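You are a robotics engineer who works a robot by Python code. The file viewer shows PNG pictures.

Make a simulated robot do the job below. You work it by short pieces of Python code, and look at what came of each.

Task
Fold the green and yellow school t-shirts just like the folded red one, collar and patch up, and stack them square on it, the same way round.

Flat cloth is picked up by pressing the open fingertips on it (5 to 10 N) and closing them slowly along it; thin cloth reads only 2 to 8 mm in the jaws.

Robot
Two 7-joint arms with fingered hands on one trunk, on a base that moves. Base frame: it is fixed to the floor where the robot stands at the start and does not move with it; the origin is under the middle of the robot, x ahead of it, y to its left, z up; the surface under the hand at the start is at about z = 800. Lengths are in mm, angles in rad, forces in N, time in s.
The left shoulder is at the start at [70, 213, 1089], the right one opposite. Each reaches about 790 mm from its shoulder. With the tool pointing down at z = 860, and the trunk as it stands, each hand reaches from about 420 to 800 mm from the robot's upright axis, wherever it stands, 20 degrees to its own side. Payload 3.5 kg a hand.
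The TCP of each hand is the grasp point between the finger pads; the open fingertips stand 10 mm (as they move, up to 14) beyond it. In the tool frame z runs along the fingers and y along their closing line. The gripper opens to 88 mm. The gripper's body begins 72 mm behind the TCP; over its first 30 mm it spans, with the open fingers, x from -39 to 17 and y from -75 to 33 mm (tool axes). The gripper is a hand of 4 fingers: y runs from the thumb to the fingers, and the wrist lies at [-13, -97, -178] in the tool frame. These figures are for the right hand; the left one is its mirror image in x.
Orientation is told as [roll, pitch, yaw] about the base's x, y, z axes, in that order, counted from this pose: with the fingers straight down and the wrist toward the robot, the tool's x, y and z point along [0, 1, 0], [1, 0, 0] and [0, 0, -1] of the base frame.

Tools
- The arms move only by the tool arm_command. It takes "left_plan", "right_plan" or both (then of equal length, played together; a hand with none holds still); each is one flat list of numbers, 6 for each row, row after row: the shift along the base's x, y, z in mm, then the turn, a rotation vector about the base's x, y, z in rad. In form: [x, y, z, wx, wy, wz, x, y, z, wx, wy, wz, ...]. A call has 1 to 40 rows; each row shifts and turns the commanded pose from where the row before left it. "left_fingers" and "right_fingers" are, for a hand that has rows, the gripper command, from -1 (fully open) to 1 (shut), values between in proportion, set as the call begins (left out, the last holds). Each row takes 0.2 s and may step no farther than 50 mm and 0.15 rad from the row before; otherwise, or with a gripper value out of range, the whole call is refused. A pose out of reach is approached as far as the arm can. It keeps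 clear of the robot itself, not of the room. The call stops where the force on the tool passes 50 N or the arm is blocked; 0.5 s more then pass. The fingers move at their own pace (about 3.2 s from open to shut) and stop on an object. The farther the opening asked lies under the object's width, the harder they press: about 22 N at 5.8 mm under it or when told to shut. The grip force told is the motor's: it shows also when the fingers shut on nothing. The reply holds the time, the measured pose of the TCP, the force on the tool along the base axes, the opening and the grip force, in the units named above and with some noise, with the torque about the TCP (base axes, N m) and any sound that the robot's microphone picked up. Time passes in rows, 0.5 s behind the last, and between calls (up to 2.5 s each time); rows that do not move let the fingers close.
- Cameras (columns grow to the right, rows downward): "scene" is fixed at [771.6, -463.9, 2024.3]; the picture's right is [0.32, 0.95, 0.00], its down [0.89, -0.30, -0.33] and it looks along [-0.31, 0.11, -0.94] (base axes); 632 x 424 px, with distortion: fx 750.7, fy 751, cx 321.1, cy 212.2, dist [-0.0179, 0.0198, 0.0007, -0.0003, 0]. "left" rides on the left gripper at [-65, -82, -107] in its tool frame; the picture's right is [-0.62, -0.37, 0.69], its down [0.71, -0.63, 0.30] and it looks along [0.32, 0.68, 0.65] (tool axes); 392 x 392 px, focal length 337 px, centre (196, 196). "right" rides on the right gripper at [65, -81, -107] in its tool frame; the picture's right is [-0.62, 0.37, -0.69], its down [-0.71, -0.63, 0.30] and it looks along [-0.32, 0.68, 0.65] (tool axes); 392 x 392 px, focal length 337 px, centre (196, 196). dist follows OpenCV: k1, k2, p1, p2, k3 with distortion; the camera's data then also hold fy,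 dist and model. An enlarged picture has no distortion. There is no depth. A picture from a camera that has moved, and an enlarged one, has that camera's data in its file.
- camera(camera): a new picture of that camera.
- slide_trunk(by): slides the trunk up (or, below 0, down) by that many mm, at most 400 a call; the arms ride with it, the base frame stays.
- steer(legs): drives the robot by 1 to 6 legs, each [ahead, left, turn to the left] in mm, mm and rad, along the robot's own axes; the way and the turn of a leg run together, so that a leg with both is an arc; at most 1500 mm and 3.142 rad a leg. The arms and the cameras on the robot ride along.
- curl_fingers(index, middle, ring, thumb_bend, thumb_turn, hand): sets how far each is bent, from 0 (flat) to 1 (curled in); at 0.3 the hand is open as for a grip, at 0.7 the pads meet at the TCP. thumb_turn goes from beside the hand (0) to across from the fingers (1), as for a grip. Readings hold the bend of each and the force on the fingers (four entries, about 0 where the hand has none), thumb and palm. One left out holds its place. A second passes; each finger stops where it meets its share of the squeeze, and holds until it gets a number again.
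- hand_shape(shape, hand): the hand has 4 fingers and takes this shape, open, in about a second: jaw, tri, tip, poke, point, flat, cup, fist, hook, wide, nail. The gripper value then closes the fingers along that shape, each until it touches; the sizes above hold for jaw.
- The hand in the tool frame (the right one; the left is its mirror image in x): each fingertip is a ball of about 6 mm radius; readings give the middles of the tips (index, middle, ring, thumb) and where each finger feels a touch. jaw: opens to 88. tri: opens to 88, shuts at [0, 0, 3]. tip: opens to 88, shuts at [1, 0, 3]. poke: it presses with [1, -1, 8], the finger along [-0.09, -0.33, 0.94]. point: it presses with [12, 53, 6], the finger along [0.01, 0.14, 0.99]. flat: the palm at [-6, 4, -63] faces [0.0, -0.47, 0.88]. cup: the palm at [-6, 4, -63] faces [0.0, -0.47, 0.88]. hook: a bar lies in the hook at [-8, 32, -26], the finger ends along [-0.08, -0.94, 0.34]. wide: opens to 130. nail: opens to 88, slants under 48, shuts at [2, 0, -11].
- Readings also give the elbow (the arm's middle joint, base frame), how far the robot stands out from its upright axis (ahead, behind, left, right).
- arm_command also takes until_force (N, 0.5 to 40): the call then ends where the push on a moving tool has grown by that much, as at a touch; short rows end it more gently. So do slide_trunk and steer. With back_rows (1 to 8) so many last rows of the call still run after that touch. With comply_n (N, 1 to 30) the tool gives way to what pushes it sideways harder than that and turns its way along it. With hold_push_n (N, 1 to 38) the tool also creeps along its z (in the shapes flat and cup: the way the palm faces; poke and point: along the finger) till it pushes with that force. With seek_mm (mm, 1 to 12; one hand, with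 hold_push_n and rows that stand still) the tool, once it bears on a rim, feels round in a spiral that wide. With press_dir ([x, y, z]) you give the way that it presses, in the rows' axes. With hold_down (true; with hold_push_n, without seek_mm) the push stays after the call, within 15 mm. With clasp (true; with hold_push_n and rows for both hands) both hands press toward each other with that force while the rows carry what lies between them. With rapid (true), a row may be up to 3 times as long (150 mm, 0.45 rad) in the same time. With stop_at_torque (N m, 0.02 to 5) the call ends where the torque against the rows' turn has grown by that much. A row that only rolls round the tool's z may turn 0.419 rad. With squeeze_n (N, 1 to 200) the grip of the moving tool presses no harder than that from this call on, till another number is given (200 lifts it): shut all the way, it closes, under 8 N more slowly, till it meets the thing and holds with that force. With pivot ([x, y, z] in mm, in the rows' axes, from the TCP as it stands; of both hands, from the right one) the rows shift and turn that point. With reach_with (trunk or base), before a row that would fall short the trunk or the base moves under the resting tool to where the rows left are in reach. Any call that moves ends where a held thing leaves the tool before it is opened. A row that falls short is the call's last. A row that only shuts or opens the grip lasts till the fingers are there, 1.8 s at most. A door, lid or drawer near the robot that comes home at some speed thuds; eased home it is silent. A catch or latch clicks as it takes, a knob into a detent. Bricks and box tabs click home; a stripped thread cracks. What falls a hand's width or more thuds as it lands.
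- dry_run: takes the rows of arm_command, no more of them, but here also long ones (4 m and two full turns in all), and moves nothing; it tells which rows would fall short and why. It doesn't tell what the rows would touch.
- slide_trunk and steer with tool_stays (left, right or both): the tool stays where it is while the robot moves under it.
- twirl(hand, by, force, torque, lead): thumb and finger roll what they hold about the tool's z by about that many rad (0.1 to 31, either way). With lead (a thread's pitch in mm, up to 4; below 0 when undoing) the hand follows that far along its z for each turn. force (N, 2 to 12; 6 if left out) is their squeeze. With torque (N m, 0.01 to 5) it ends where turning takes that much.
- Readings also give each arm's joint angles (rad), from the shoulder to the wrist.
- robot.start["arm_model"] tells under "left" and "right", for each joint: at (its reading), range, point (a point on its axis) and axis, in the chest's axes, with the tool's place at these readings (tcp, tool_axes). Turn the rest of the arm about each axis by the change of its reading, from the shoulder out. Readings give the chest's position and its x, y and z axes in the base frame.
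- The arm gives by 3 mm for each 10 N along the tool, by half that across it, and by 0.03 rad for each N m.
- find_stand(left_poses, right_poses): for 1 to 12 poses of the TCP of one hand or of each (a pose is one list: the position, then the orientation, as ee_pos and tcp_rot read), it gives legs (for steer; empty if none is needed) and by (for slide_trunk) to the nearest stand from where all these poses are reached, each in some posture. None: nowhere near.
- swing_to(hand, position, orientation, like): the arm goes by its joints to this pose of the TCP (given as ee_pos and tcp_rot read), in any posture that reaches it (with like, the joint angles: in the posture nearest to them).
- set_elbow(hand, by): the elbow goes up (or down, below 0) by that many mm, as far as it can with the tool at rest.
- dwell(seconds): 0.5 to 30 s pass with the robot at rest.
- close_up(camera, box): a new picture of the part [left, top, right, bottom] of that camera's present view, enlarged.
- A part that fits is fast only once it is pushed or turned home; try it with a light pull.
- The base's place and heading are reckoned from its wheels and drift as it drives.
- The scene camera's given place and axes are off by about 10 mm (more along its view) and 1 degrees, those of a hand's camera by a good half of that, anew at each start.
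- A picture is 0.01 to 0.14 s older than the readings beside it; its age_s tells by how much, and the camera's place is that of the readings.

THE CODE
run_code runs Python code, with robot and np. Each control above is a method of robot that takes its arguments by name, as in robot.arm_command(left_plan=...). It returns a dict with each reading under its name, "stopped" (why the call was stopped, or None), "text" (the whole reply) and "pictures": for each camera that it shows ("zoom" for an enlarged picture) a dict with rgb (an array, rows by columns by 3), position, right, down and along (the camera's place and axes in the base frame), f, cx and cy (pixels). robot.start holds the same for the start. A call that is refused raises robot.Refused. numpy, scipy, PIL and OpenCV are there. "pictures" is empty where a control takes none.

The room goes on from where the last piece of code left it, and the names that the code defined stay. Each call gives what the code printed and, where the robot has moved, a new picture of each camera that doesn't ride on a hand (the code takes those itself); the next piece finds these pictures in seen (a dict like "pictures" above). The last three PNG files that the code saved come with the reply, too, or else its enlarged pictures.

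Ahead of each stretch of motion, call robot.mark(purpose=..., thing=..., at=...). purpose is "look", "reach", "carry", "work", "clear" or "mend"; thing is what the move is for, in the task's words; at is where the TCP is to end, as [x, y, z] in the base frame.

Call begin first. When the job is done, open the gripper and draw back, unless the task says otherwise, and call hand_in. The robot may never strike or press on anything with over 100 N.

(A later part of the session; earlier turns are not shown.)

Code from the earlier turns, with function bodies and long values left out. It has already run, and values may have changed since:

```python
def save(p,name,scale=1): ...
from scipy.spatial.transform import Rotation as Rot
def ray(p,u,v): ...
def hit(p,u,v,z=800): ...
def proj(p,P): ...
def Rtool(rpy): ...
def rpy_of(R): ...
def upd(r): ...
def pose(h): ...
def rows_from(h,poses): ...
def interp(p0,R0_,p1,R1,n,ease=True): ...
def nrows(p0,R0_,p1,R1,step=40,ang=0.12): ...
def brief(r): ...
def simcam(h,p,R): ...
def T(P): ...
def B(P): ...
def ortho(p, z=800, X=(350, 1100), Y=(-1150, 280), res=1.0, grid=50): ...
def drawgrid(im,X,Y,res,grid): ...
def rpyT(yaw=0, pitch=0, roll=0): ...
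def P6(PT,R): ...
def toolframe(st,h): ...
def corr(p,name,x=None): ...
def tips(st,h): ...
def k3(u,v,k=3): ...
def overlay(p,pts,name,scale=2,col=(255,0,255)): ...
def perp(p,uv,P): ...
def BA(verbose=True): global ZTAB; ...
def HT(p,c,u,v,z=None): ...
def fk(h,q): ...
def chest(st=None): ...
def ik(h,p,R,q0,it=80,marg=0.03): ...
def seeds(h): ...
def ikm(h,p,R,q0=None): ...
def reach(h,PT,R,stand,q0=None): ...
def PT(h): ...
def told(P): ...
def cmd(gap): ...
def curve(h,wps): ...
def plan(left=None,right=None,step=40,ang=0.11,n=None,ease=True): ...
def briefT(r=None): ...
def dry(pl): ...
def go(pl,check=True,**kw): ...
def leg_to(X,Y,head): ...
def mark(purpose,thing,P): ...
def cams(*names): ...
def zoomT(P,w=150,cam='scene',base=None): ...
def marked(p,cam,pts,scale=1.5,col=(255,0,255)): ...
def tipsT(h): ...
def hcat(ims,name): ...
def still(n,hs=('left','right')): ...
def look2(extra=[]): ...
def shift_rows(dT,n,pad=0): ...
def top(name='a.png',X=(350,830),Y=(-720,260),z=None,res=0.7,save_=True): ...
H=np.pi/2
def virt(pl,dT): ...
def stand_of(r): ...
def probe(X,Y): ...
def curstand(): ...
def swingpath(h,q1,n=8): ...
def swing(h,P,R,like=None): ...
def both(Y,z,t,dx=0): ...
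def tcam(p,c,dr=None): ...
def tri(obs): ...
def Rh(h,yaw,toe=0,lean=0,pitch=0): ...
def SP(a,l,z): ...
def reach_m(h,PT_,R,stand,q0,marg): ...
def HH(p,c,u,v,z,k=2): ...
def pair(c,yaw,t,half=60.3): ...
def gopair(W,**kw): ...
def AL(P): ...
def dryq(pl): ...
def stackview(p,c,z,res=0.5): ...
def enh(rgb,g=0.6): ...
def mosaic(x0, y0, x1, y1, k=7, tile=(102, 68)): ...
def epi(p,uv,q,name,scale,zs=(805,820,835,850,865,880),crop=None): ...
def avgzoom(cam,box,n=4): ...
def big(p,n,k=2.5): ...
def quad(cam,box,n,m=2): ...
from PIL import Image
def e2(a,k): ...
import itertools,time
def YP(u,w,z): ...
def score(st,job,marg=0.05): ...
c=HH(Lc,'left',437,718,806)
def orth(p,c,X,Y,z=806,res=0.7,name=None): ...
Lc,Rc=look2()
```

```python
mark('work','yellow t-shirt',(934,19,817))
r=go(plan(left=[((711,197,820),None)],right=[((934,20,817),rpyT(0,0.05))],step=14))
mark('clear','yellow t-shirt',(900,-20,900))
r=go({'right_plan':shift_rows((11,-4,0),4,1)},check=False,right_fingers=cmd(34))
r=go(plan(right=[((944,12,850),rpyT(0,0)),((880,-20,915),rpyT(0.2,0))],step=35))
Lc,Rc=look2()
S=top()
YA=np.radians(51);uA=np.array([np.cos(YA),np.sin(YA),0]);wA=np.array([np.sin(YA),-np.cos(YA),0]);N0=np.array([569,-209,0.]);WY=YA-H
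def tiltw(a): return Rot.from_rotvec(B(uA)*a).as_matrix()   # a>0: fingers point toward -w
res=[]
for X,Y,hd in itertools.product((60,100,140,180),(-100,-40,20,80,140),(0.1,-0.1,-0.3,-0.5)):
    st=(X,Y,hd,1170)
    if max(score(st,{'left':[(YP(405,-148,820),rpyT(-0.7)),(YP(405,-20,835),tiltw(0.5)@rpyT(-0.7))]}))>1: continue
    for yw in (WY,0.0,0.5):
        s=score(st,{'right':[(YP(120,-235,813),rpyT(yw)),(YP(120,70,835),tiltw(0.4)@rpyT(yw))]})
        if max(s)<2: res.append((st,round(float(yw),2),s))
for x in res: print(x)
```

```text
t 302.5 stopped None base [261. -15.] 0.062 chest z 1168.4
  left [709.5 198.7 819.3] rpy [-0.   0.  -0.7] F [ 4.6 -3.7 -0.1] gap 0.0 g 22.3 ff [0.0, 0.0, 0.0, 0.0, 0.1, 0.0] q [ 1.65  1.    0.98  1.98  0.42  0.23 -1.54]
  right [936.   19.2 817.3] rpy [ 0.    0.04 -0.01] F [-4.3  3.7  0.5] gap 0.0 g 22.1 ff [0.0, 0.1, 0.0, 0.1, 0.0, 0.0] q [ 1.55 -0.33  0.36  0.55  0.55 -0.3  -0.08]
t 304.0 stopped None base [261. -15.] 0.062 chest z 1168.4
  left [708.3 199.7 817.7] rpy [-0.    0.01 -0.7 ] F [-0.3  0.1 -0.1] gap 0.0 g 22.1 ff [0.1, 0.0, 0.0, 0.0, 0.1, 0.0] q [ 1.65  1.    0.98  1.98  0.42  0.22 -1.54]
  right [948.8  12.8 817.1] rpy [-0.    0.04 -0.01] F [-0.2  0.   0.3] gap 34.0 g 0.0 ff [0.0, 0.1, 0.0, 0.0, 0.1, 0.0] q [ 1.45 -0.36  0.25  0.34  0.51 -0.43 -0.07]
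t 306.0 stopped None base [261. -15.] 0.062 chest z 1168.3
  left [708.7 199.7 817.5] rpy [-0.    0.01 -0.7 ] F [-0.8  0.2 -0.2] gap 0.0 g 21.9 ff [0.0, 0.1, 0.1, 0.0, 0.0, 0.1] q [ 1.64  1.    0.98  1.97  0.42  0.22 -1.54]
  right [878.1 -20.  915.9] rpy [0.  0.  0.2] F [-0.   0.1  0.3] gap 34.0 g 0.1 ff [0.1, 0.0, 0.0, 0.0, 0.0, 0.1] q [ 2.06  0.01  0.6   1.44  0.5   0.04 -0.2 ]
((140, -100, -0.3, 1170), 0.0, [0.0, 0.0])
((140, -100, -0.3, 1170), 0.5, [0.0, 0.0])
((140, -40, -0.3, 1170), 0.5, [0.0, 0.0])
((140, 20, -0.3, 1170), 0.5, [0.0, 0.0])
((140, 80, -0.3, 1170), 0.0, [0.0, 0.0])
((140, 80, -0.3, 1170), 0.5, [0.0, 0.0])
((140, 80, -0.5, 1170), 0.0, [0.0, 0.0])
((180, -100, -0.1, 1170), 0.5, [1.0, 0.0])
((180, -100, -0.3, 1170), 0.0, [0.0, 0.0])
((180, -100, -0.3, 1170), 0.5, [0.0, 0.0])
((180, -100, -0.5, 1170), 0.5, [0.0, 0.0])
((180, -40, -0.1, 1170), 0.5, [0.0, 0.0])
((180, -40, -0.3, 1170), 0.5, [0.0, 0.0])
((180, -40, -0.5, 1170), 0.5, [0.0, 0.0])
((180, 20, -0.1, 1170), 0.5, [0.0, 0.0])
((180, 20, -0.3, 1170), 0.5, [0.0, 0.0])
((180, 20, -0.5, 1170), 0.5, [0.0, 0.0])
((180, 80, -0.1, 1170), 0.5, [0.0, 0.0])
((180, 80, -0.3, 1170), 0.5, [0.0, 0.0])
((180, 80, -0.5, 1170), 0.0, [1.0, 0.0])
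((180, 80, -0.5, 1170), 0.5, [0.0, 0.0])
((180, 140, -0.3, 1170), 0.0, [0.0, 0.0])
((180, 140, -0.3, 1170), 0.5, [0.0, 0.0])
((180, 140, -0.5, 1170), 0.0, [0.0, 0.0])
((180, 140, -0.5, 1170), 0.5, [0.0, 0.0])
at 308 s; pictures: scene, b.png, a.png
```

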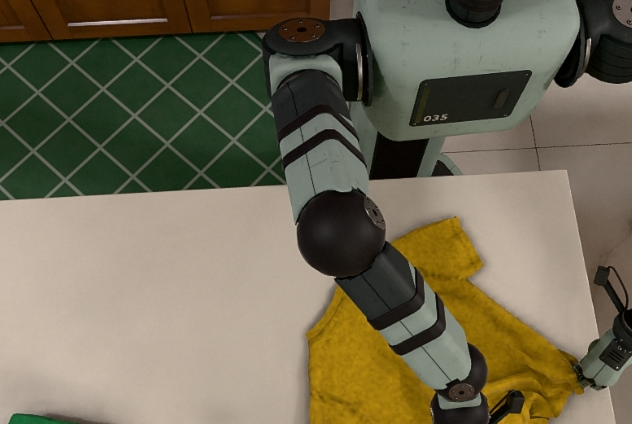

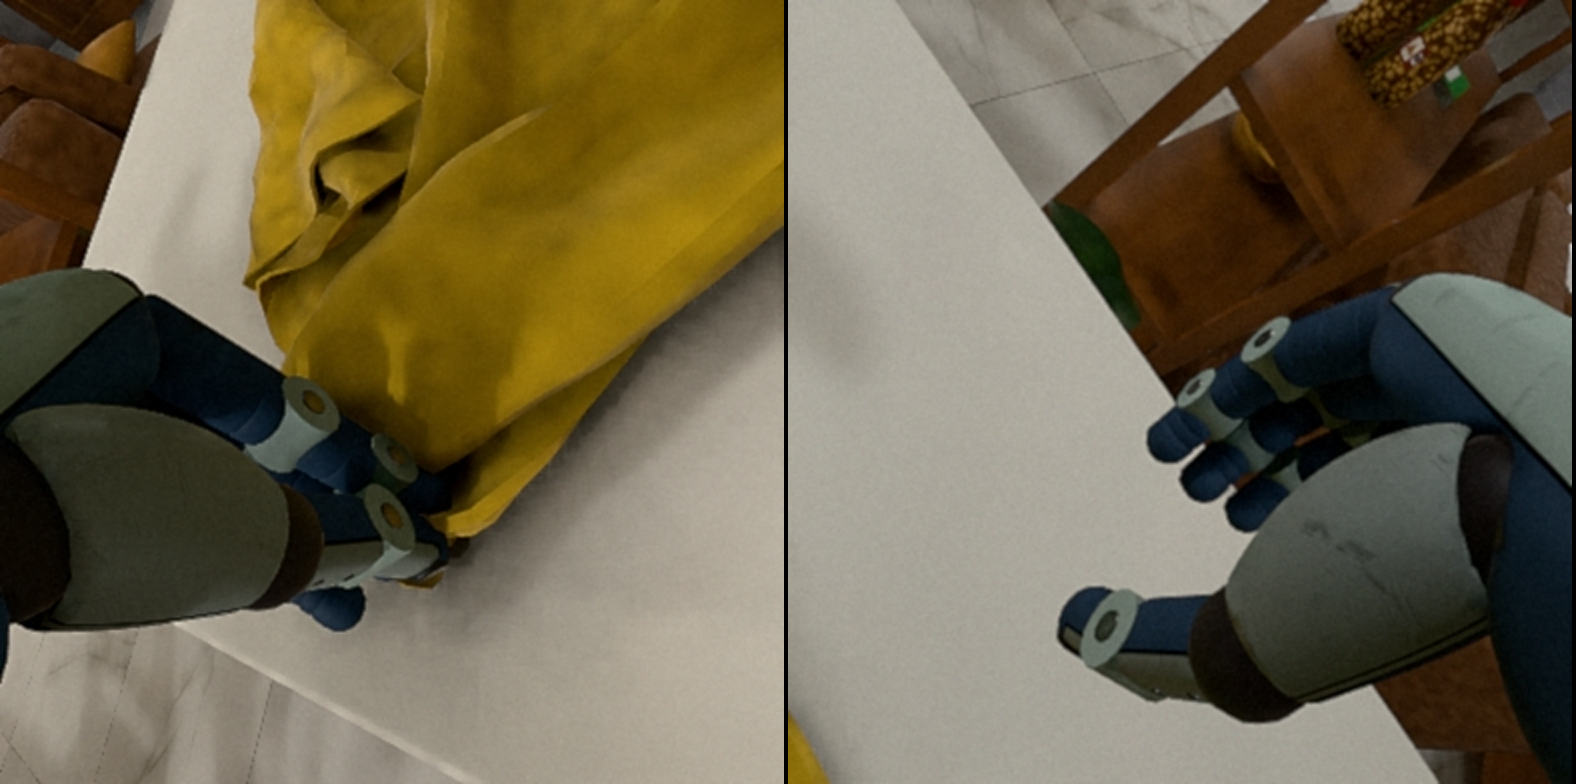

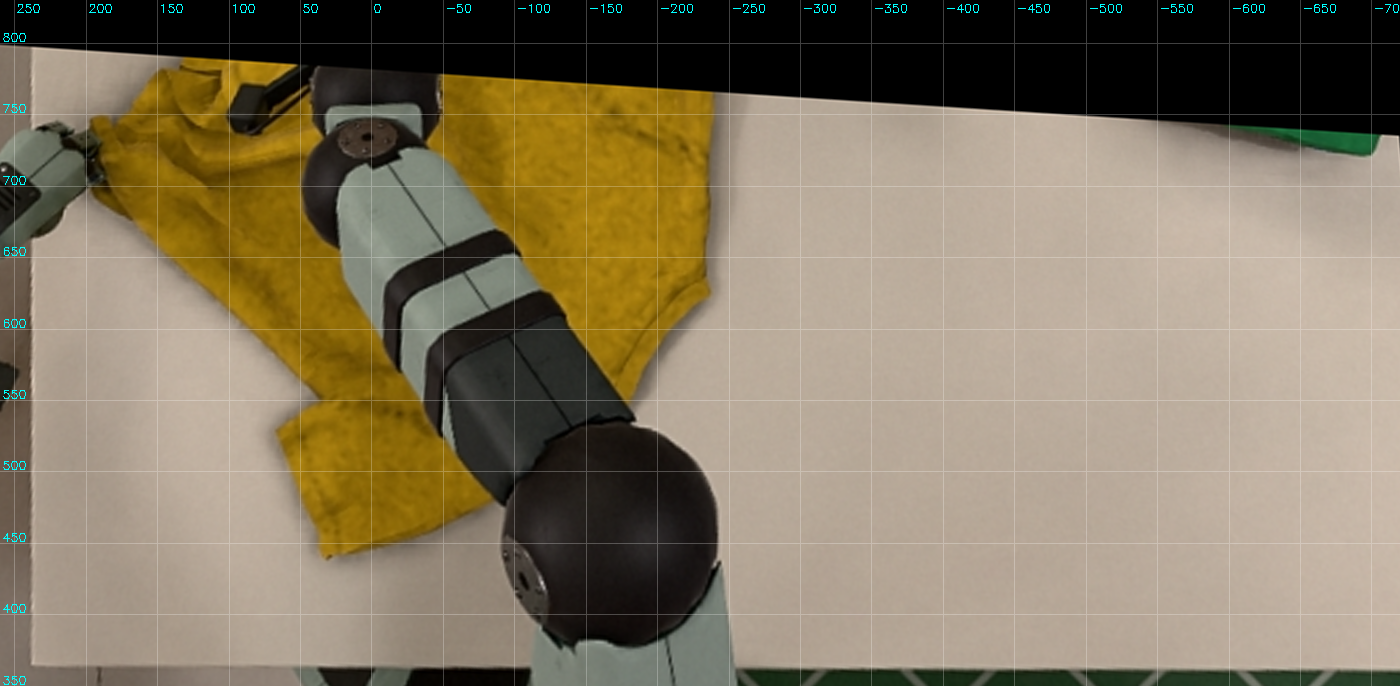

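```python
zl=avgzoom('left',[100,0,270,170],4)
zs=avgzoom('scene',[480,360,576,424],4)
Image.fromarray(e2(zs['rgb'],2)).save('a.png'); Image.fromarray(e2(zl['rgb'],3)).save('b.png')
```

```text
at 311 s; pictures: a.png, b.png
```

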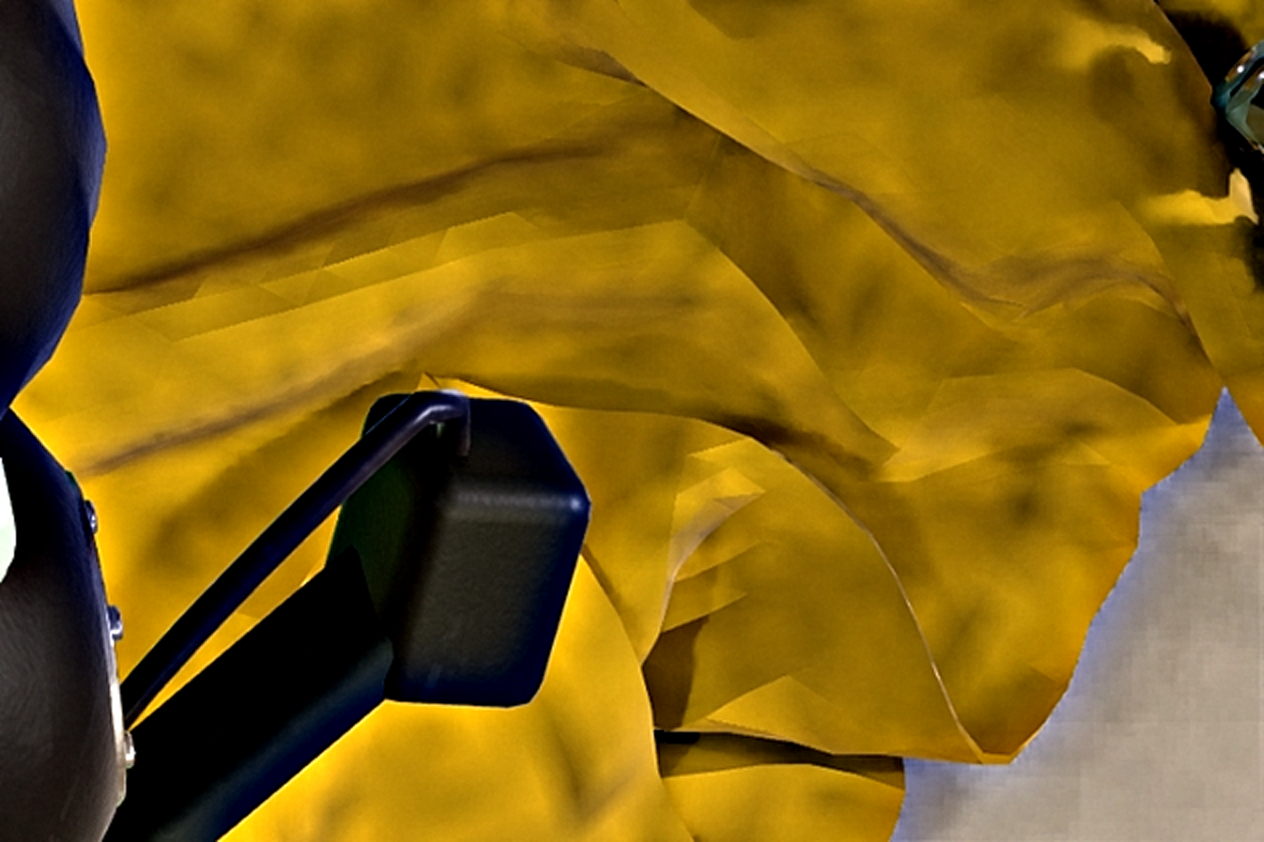

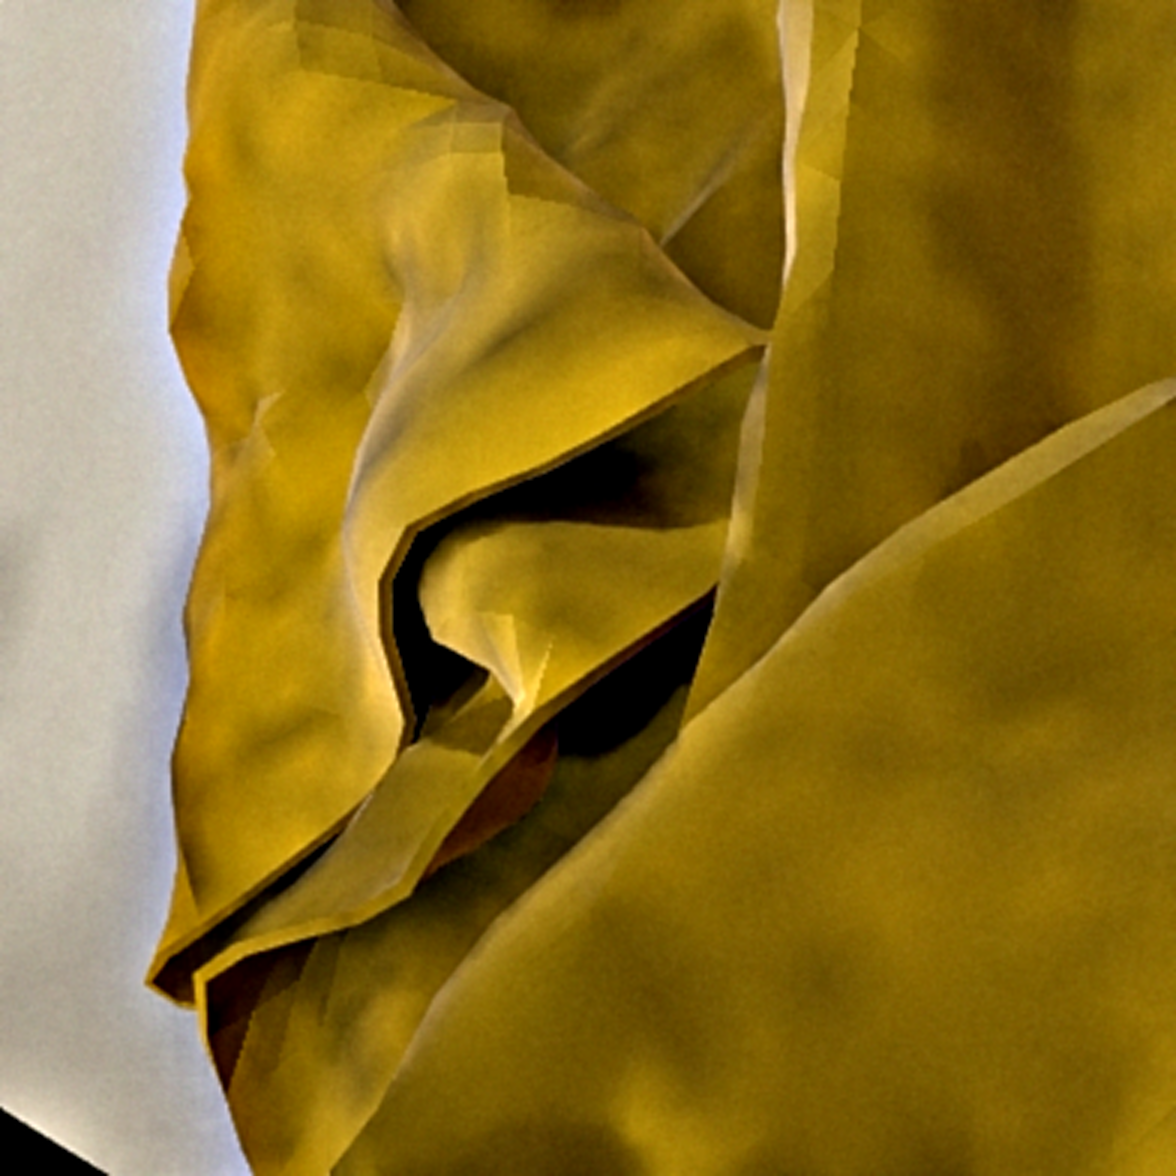

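```python
cs,cl=tcam(zs,'scene'),tcam(zl,'left')
for nm,a,b in [('tip',(425,375),(765,340)),('fold',(980,755),(200,975)),('outer',(655,735),(410,745)),('outer2',(640,660),(410,530)),('in',(750,438),(720,585))]:
    print(nm,tri([(cs,k3(*a,2)),(cl,k3(*b,3))]))
```

```text
tip (array([736.3,  83.3, 817.5]), [1.8, 1.9])
fold (array([783.3, 138.2, 824.9]), [0.0, 0.0])
outer (array([779.2, 107. , 811.5]), [2.9, 3.1])
outer2 (array([769.4,  99.1, 825.7]), [0.9, 1.0])
in (array([740.1, 113.1, 819.1]), [7.1, 7.4])
at 311 s; pictures: none, as the robot has not moved
```

```python
mark('mend','yellow t-shirt',(748,68,880))
r=go(plan(right=[((750,62,882),rpyT(0.3))],step=40),right_fingers=cmd(26))
Lc,Rc=look2()
zr=avgzoom('right',[0,170,190,360],4)
Image.fromarray(e2(zr['rgb'],3)).save('a.png')
```

```text
t 312.8 stopped None base [261. -15.] 0.062 chest z 1168.4
  left [708.5 199.  817.8] rpy [-0.    0.01 -0.7 ] F [ 0.2  0.3 -0.6] gap 0.0 g 22.0 ff [0.1, 0.0, 0.0, 0.0, 0.1, 0.0] q [ 1.64  1.    0.98  1.97  0.42  0.22 -1.54]
  right [750.1  60.4 882.1] rpy [-0.  -0.   0.3] F [0.2 0.2 0.3] gap 26.2 g 0.1 ff [0.0, 0.1, 0.1, 0.0, 0.0, 0.0] q [ 2.09 -0.18  0.74  1.78  0.65  0.3   0.1 ]
at 313 s; pictures: scene, b.png, a.png
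```

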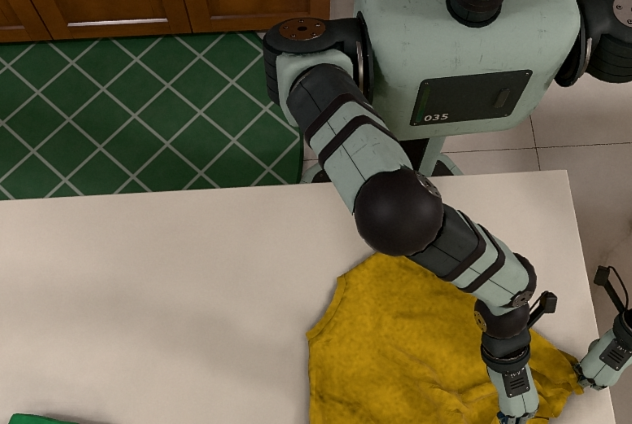

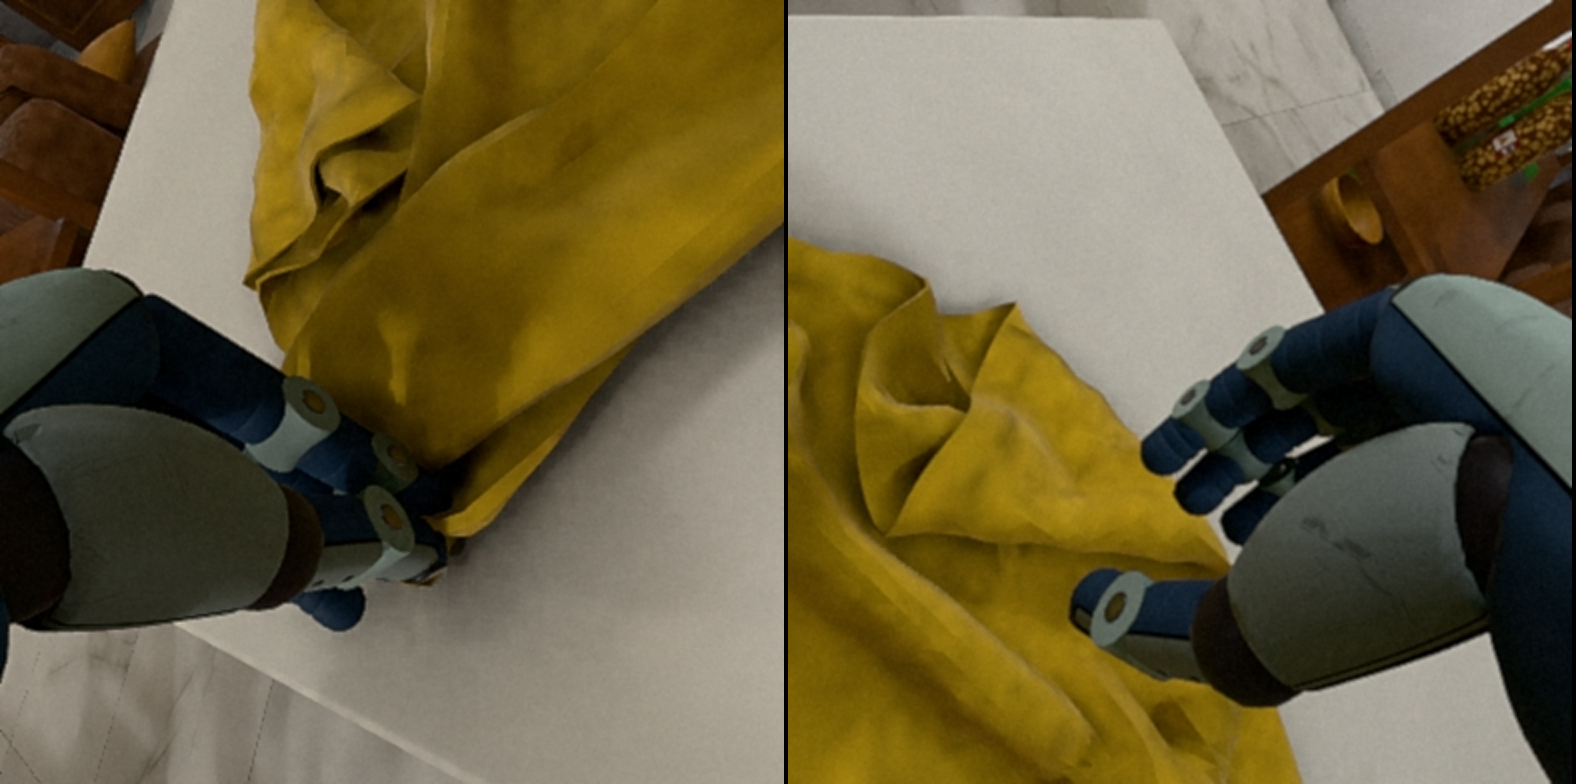

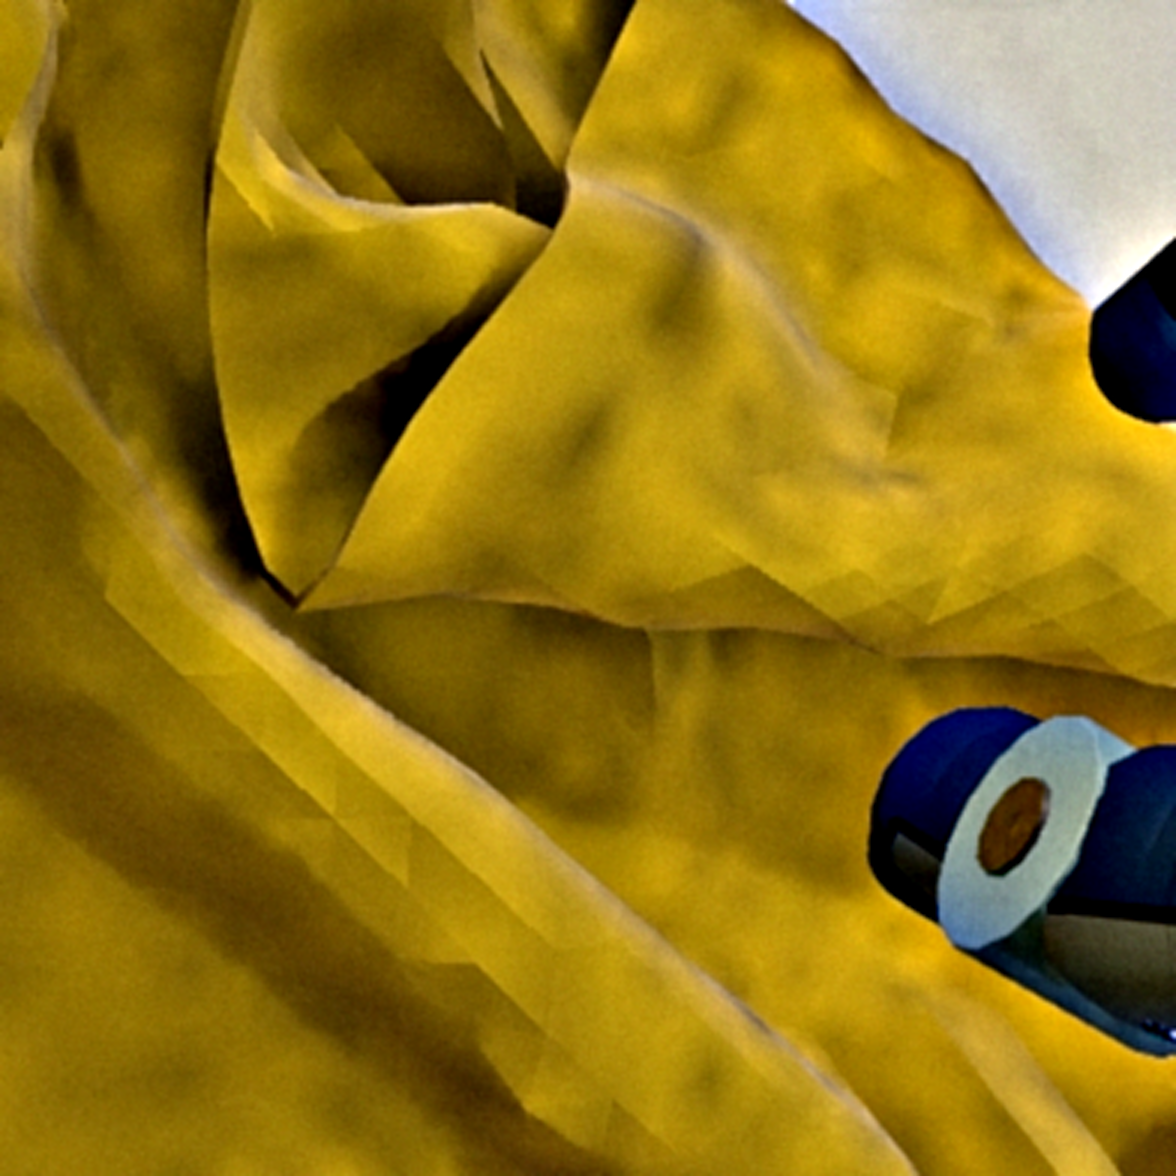

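```python
cr=tcam(zr,'right')
print(tri([(cr,k3(300,608,3)),(cl,k3(765,340,3))]),tri([(cr,k3(300,608,3)),(cs,k3(425,375,2))]))
print(tri([(cr,k3(568,178,3)),(cl,k3(410,745,3))]),tri([(cr,k3(515,280,3)),(cl,k3(410,530,3))]))
print(tri([(cr,k3(640,628,3)),(cl,k3(640,228,3))]),tri([(cr,k3(880,652,3)),(cl,k3(505,105,3))]))
for uv in [(300,608),(460,595),(640,628),(880,652),(400,440),(568,178),(210,240),(400,730),(700,960),(150,500)]:
    print(uv,HH(zr,'right',*uv,812,3).round(),HH(zr,'right',*uv,822,3).round())
```

```text
(array([729.1,  87.1, 821. ]), [3.8, 3.8]) (array([733. ,  84.3, 805.2]), [1.0, 1.0])
(array([777.6, 107.7, 811.2]), [3.7, 3.7]) (array([755.7, 101.9, 829.9]), [4.3, 4.3])
(array([753.1,  67.8, 819.4]), [2.5, 2.6]) (array([769.4,  53. , 825.7]), [2.8, 2.8])
(300, 608) [730.  84. 812.] [725.  85. 822.]
(460, 595) [742.  77. 812.] [737.  78. 822.]
(640, 628) [755.  65. 812.] [749.  67. 822.]
(880, 652) [776.  48. 812.] [769.  50. 822.]
(400, 440) [745.  92. 812.] [740.  92. 822.]
(568, 178) [774. 105. 812.] [767. 105. 822.]
(210, 240) [740. 115. 812.] [735. 114. 822.]
(400, 730) [731.  71. 812.] [727.  72. 822.]
(700, 960) [743.  37. 812.] [738.  41. 822.]
(150, 500) [724.  98. 812.] [720.  98. 822.]
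at 313 s; pictures: none, as the robot has not moved
```

```python
mark('mend','yellow t-shirt',(749,81,820))
r=go(plan(right=[((749,79,852),rpyT(0.8)),((749,81,820),rpyT(0.85))],step=20),right_fingers=cmd(22))
r=go({'right_plan':shift_rows((-4,-5,0),3,4)},check=False,right_fingers=1)
mark('mend','yellow t-shirt',(905,32,855))
r=go(plan(right=[((752,76,850),rpyT(0.8)),((800,60,885),rpyT(0.55))],step=24))
Lc,Rc=look2()
```

```text
t 314.8 stopped None base [261. -15.] 0.062 chest z 1168.8
  left [708.5 199.2 817.8] rpy [-0.    0.01 -0.7 ] F [-0.1  0.2 -0.4] gap 0.0 g 22.2 ff [0.0, 0.1, 0.0, 0.1, 0.1, 0.0] q [ 1.64  1.    0.98  1.97  0.42  0.22 -1.54]
  right [748.7  81.7 820. ] rpy [0.01 0.01 0.85] F [ 0.2 -0.   0.7] gap 23.0 g 0.2 ff [0.1, 0.1, 0.0, 0.1, 0.0, 0.0] q [ 1.91 -0.12  0.56  1.63  0.14  0.24 -0.62]
t 317.0 stopped None base [261. -15.] 0.062 chest z 1168.8
  left [708.3 199.2 817.8] rpy [-0.    0.01 -0.7 ] F [-0.1  0.3 -0.3] gap 0.0 g 22.8 ff [0.1, 0.0, 0.1, 0.1, 0.1, 0.2] q [ 1.64  1.    0.98  1.97  0.42  0.22 -1.54]
  right [744.7  76.8 820. ] rpy [0.01 0.01 0.85] F [-0.1 -0.   0.4] gap 0.0 g 22.2 ff [0.0, 0.1, 0.1, 0.0, 0.0, 0.0] q [ 1.91 -0.11  0.56  1.66  0.13  0.26 -0.63]
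t 318.7 stopped None base [261. -15.] 0.062 chest z 1168.8
  left [708.5 199.2 817.7] rpy [-0.    0.01 -0.7 ] F [-0.1 -0.  -0.2] gap 0.0 g 21.9 ff [0.1, 0.1, 0.1, 0.0, 0.0, 0.0] q [ 1.64  1.    0.98  1.97  0.42  0.22 -1.54]
  right [801.   59.8 885.4] rpy [ 0.   -0.    0.55] F [-0.2 -0.2  0.5] gap 0.0 g 3.0 ff [0.0, 0.0, 0.1, 0.0, 0.0, 0.0] q [ 2.05 -0.09  0.63  1.61  0.35  0.17 -0.34]
at 320 s; pictures: scene, b.png
```

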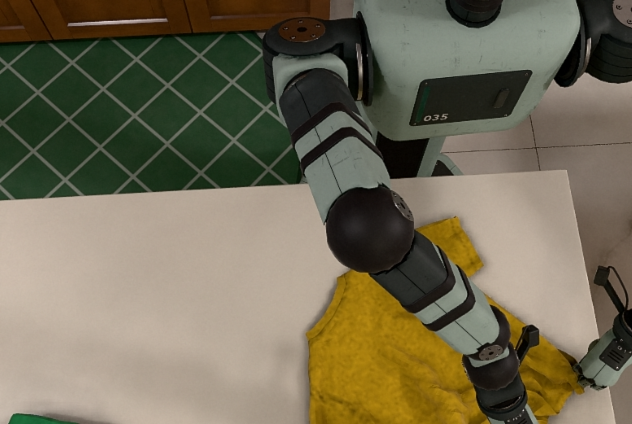

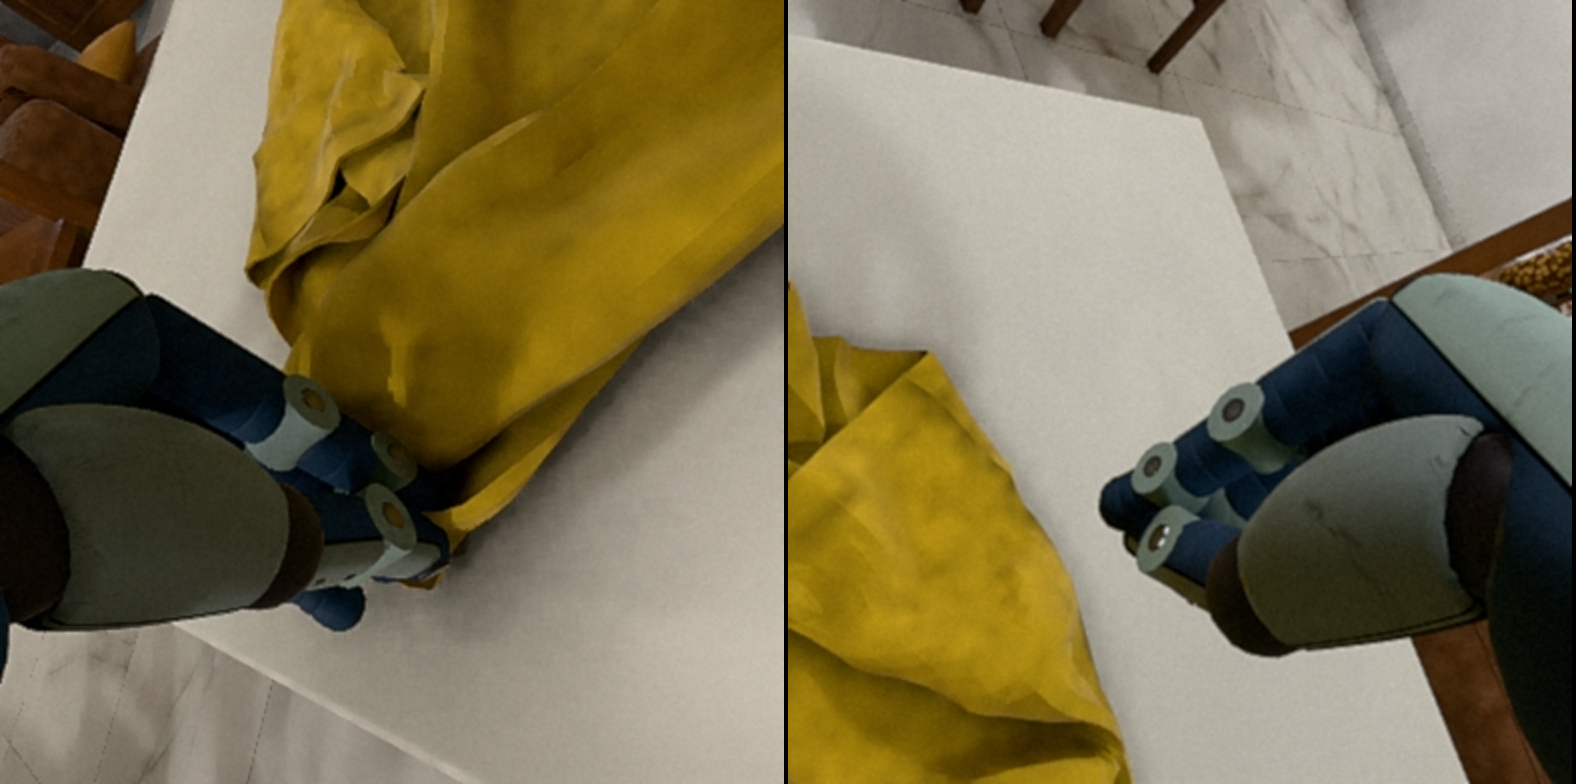

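```python
mark('mend','yellow t-shirt',(752,66,872))
r=go(plan(right=[((754,62,872),rpyT(0.6))],step=25),right_fingers=cmd(28))
Lc,Rc=look2()
zr=avgzoom('right',[0,170,190,360],4)
zl=avgzoom('left',[110,0,260,150],4)
Image.fromarray(e2(zr['rgb'],3)).save('a.png');Image.fromarray(e2(zl['rgb'],2)).save('c.png')
```

```text
t 321.3 stopped None base [261. -15.] 0.062 chest z 1168.8
  left [708.3 199.2 817.9] rpy [-0.    0.01 -0.7 ] F [-0.4  0.2 -0.4] gap 0.0 g 21.9 ff [0.0, 0.1, 0.0, 0.0, 0.0, 0.0] q [ 1.64  1.    0.98  1.97  0.42  0.22 -1.54]
  right [753.5  62.1 872.2] rpy [-0.   0.   0.6] F [-0.1 -0.2  0.4] gap 27.1 g 0.1 ff [0.1, 0.1, 0.0, 0.0, 0.1, 0.1] q [ 2.07 -0.1   0.65  1.77  0.35  0.29 -0.31]
at 321 s; pictures: scene, b.png, a.png, c.png
```

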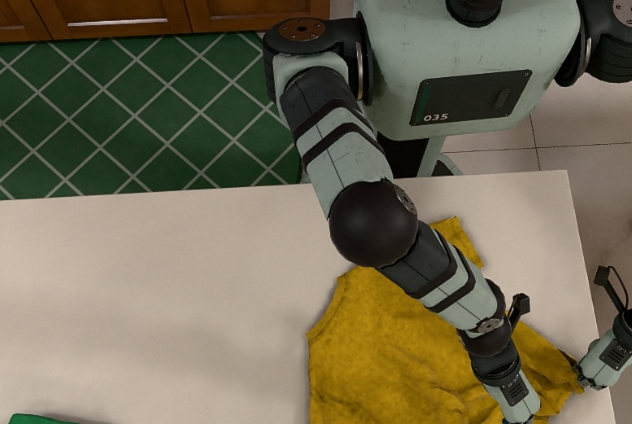

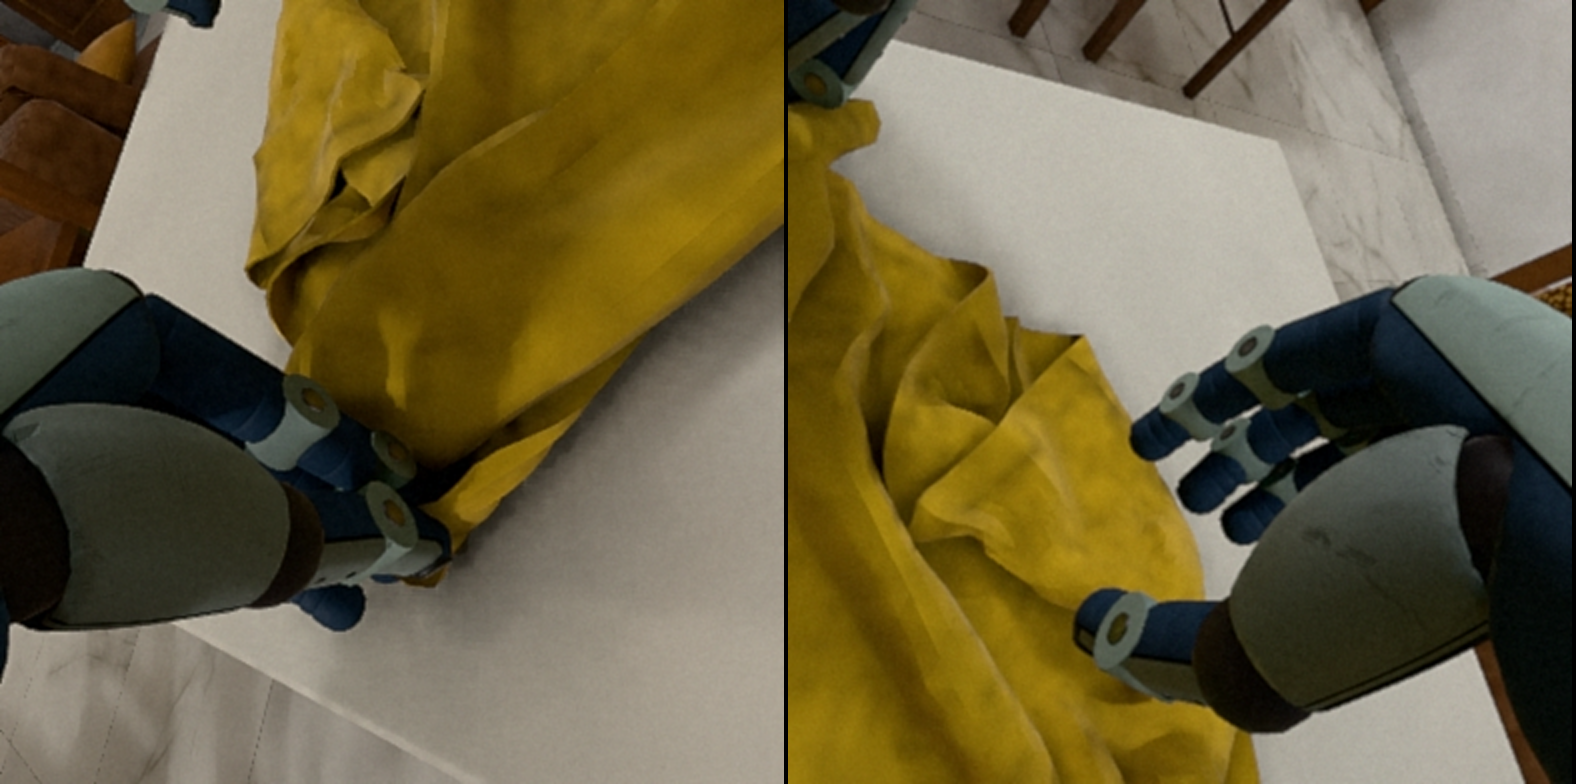

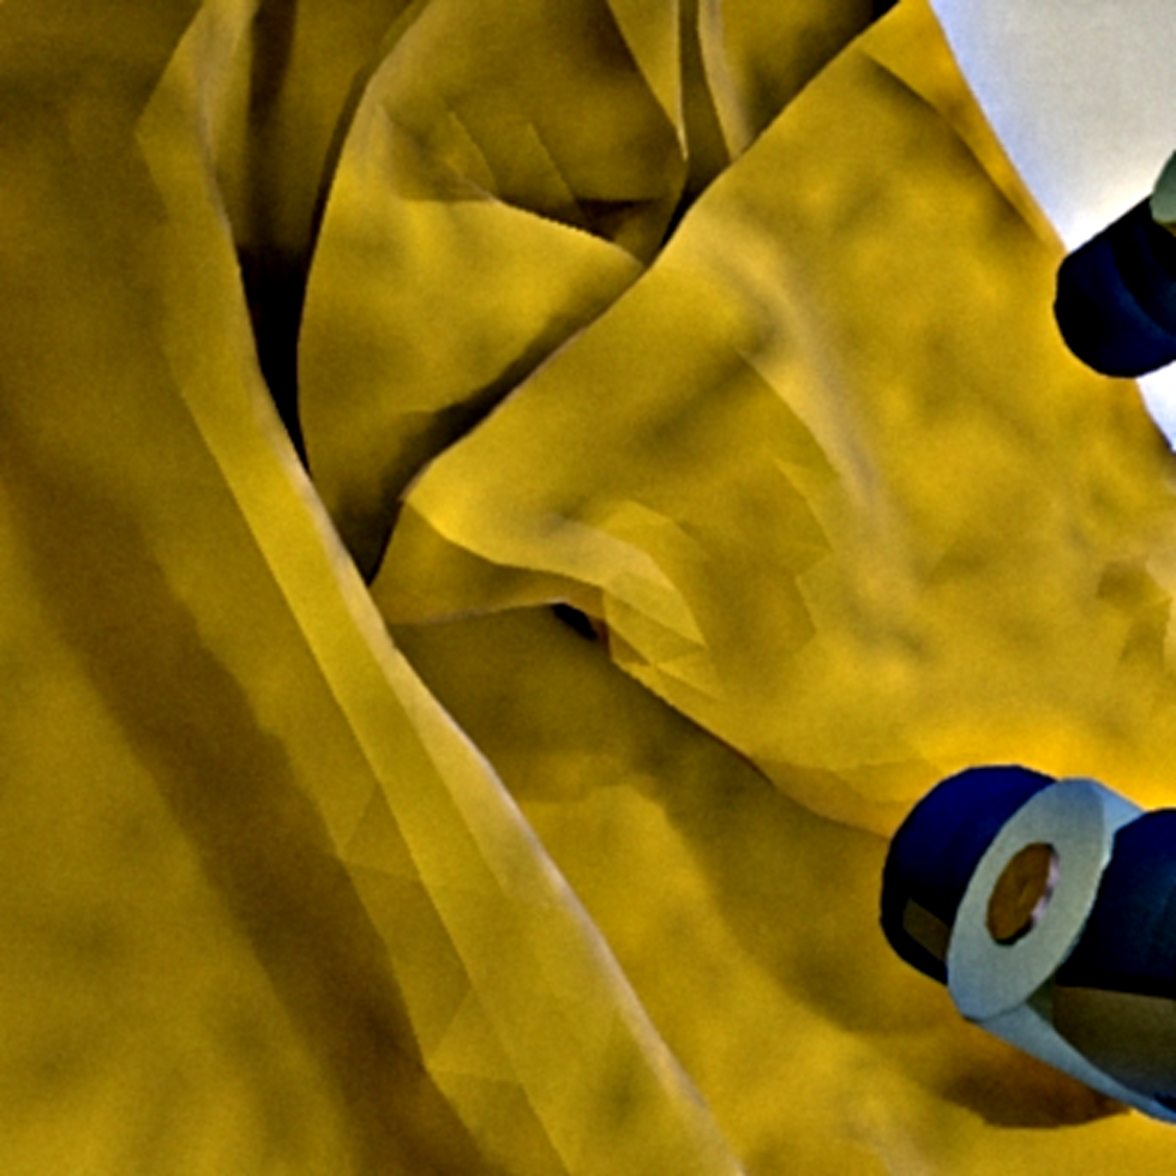

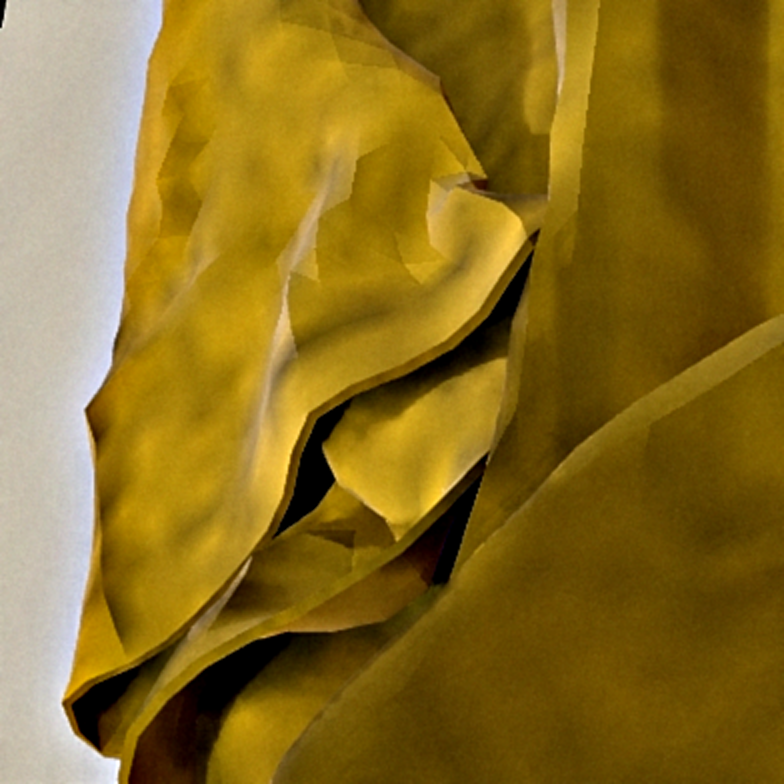

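```python
cr=tcam(zr,'right');cl=tcam(zl,'left')
print(tri([(cr,k3(405,497,3)),(cl,k3(528,238,2))]),tri([(cr,k3(600,630,3)),(cl,k3(485,185,2))]))
for uv in [(385,622),(560,602),(620,665),(760,770),(890,835),(405,497),(520,385),(650,270),(400,660),(520,820),(700,1100)]:
    print(uv,HH(zr,'right',*uv,810,3).round(),HH(zr,'right',*uv,822,3).round())
im=orth(Rc,'right',(680,860),(-30,170),z=815,res=0.2,name='a.png')
```

```text
(array([731.1,  85.1, 820.2]), [2.7, 2.9]) (array([746.5,  70. , 815.9]), [2.6, 2.7])
(385, 622) [729.  75. 810.] [723.  74. 822.]
(560, 602) [744.  72. 810.] [738.  72. 822.]
(620, 665) [748.  65. 810.] [741.  65. 822.]
(760, 770) [759.  52. 810.] [751.  53. 822.]
(890, 835) [770.  41. 810.] [762.  43. 822.]
(405, 497) [733.  84. 810.] [727.  83. 822.]
(520, 385) [746.  91. 810.] [739.  90. 822.]
(650, 270) [762. 100. 810.] [754.  98. 822.]
(400, 660) [729.  71. 810.] [724.  71. 822.]
(520, 820) [735.  56. 810.] [729.  57. 822.]
(700, 1100) [744.  28. 810.] [738.  31. 822.]
at 321 s; pictures: a.png
```

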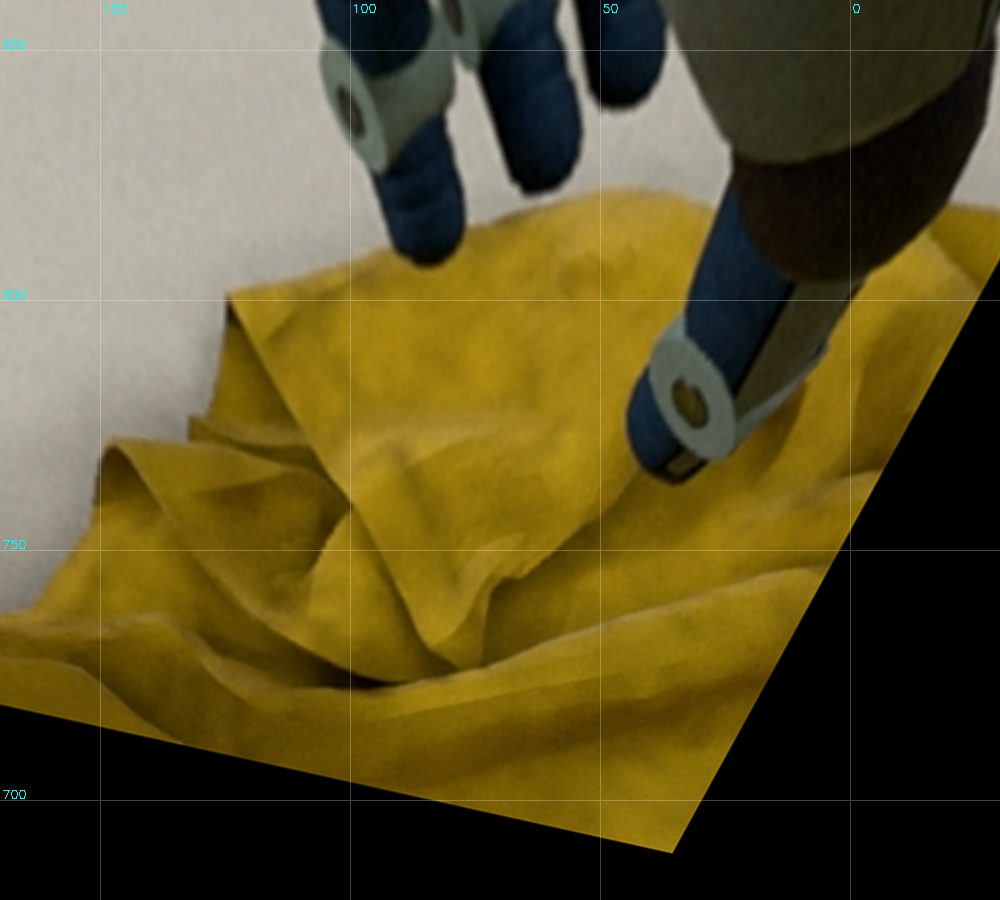

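```python
mark('mend','yellow t-shirt',(747,62,815))
r=go(plan(right=[((757,72,848),rpyT(0.75)),((757,72,821),rpyT(0.75))],step=20),right_fingers=cmd(32))
r=go(still(5,('right',)),check=False,hold_push_n=5)
r=go({'right_plan':shift_rows((-10,-9,0),5,4)},check=False,hold_push_n=5,right_fingers=1)
r=go(plan(right=[((752,62,842),rpyT(0.72)),((778,58,872),rpyT(0.6))],step=20))
Lc,Rc=look2()
```

```text
t 322.5 stopped None base [261. -15.] 0.062 chest z 1169.2
  left [708.5 199.4 817.7] rpy [-0.    0.01 -0.7 ] F [-0.4 -0.  -0.4] gap 0.0 g 21.7 ff [0.0, 0.1, 0.1, 0.0, 0.1, 0.0] q [ 1.64  1.    0.98  1.97  0.42  0.22 -1.54]
  right [757.   72.4 820. ] rpy [-0.   -0.    0.75] F [ 0.  -0.1  0.3] gap 30.8 g 0.0 ff [0.0, 0.1, 0.0, 0.0, 0.0, 0.0] q [ 1.91 -0.11  0.57  1.64  0.2   0.3  -0.55]
t 323.8 stopped None base [261. -15.] 0.062 chest z 1169.2
  left [708.2 199.2 817.9] rpy [-0.    0.01 -0.7 ] F [-0.1 -0.  -0.4] gap 0.0 g 21.9 ff [0.0, 0.0, 0.0, 0.0, 0.1, 0.0] q [ 1.64  1.    0.98  1.97  0.42  0.22 -1.54]
  right [756.9  72.7 812.1] rpy [-0.   -0.    0.75] F [-0.5 -0.   2.2] gap 30.6 g 0.1 ff [0.0, 0.0, 0.0, 0.1, 0.0, 0.0] q [ 1.88 -0.12  0.56  1.62  0.18  0.3  -0.55]
t 325.9 stopped None base [261. -15.] 0.062 chest z 1169.3
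  left [708.2 199.3 817.9] rpy [-0.    0.01 -0.7 ] F [-0.1  0.1 -0.4] gap 0.0 g 21.5 ff [0.0, 0.0, 0.0, 0.0, 0.1, 0.0] q [ 1.64  1.    0.98  1.97  0.42  0.22 -1.54]
  right [747.3  64.2 812. ] rpy [-0.   -0.01  0.75] F [0.4 1.6 5.3] gap 0.0 g 22.1 ff [0.0, 0.0, 0.1, 0.0, 0.0, 0.1] q [ 1.9  -0.1   0.56  1.68  0.18  0.34 -0.55]
t 327.5 stopped None base [261. -15.] 0.062 chest z 1169.3
  left [708.3 199.2 817.9] rpy [-0.    0.01 -0.7 ] F [-0.1  0.2 -0.3] gap 0.0 g 21.6 ff [0.1, 0.0, 0.0, 0.1, 0.1, 0.0] q [ 1.64  1.    0.98  1.97  0.42  0.22 -1.54]
  right [777.2  56.8 869.7] rpy [0.   0.01 0.6 ] F [-0.4 -0.   0.4] gap 0.0 g 21.7 ff [0.0, 0.0, 0.1, 0.0, 0.1, 0.0] q [ 2.04 -0.08  0.63  1.68  0.32  0.23 -0.37]
at 328 s; pictures: scene, b.png
```

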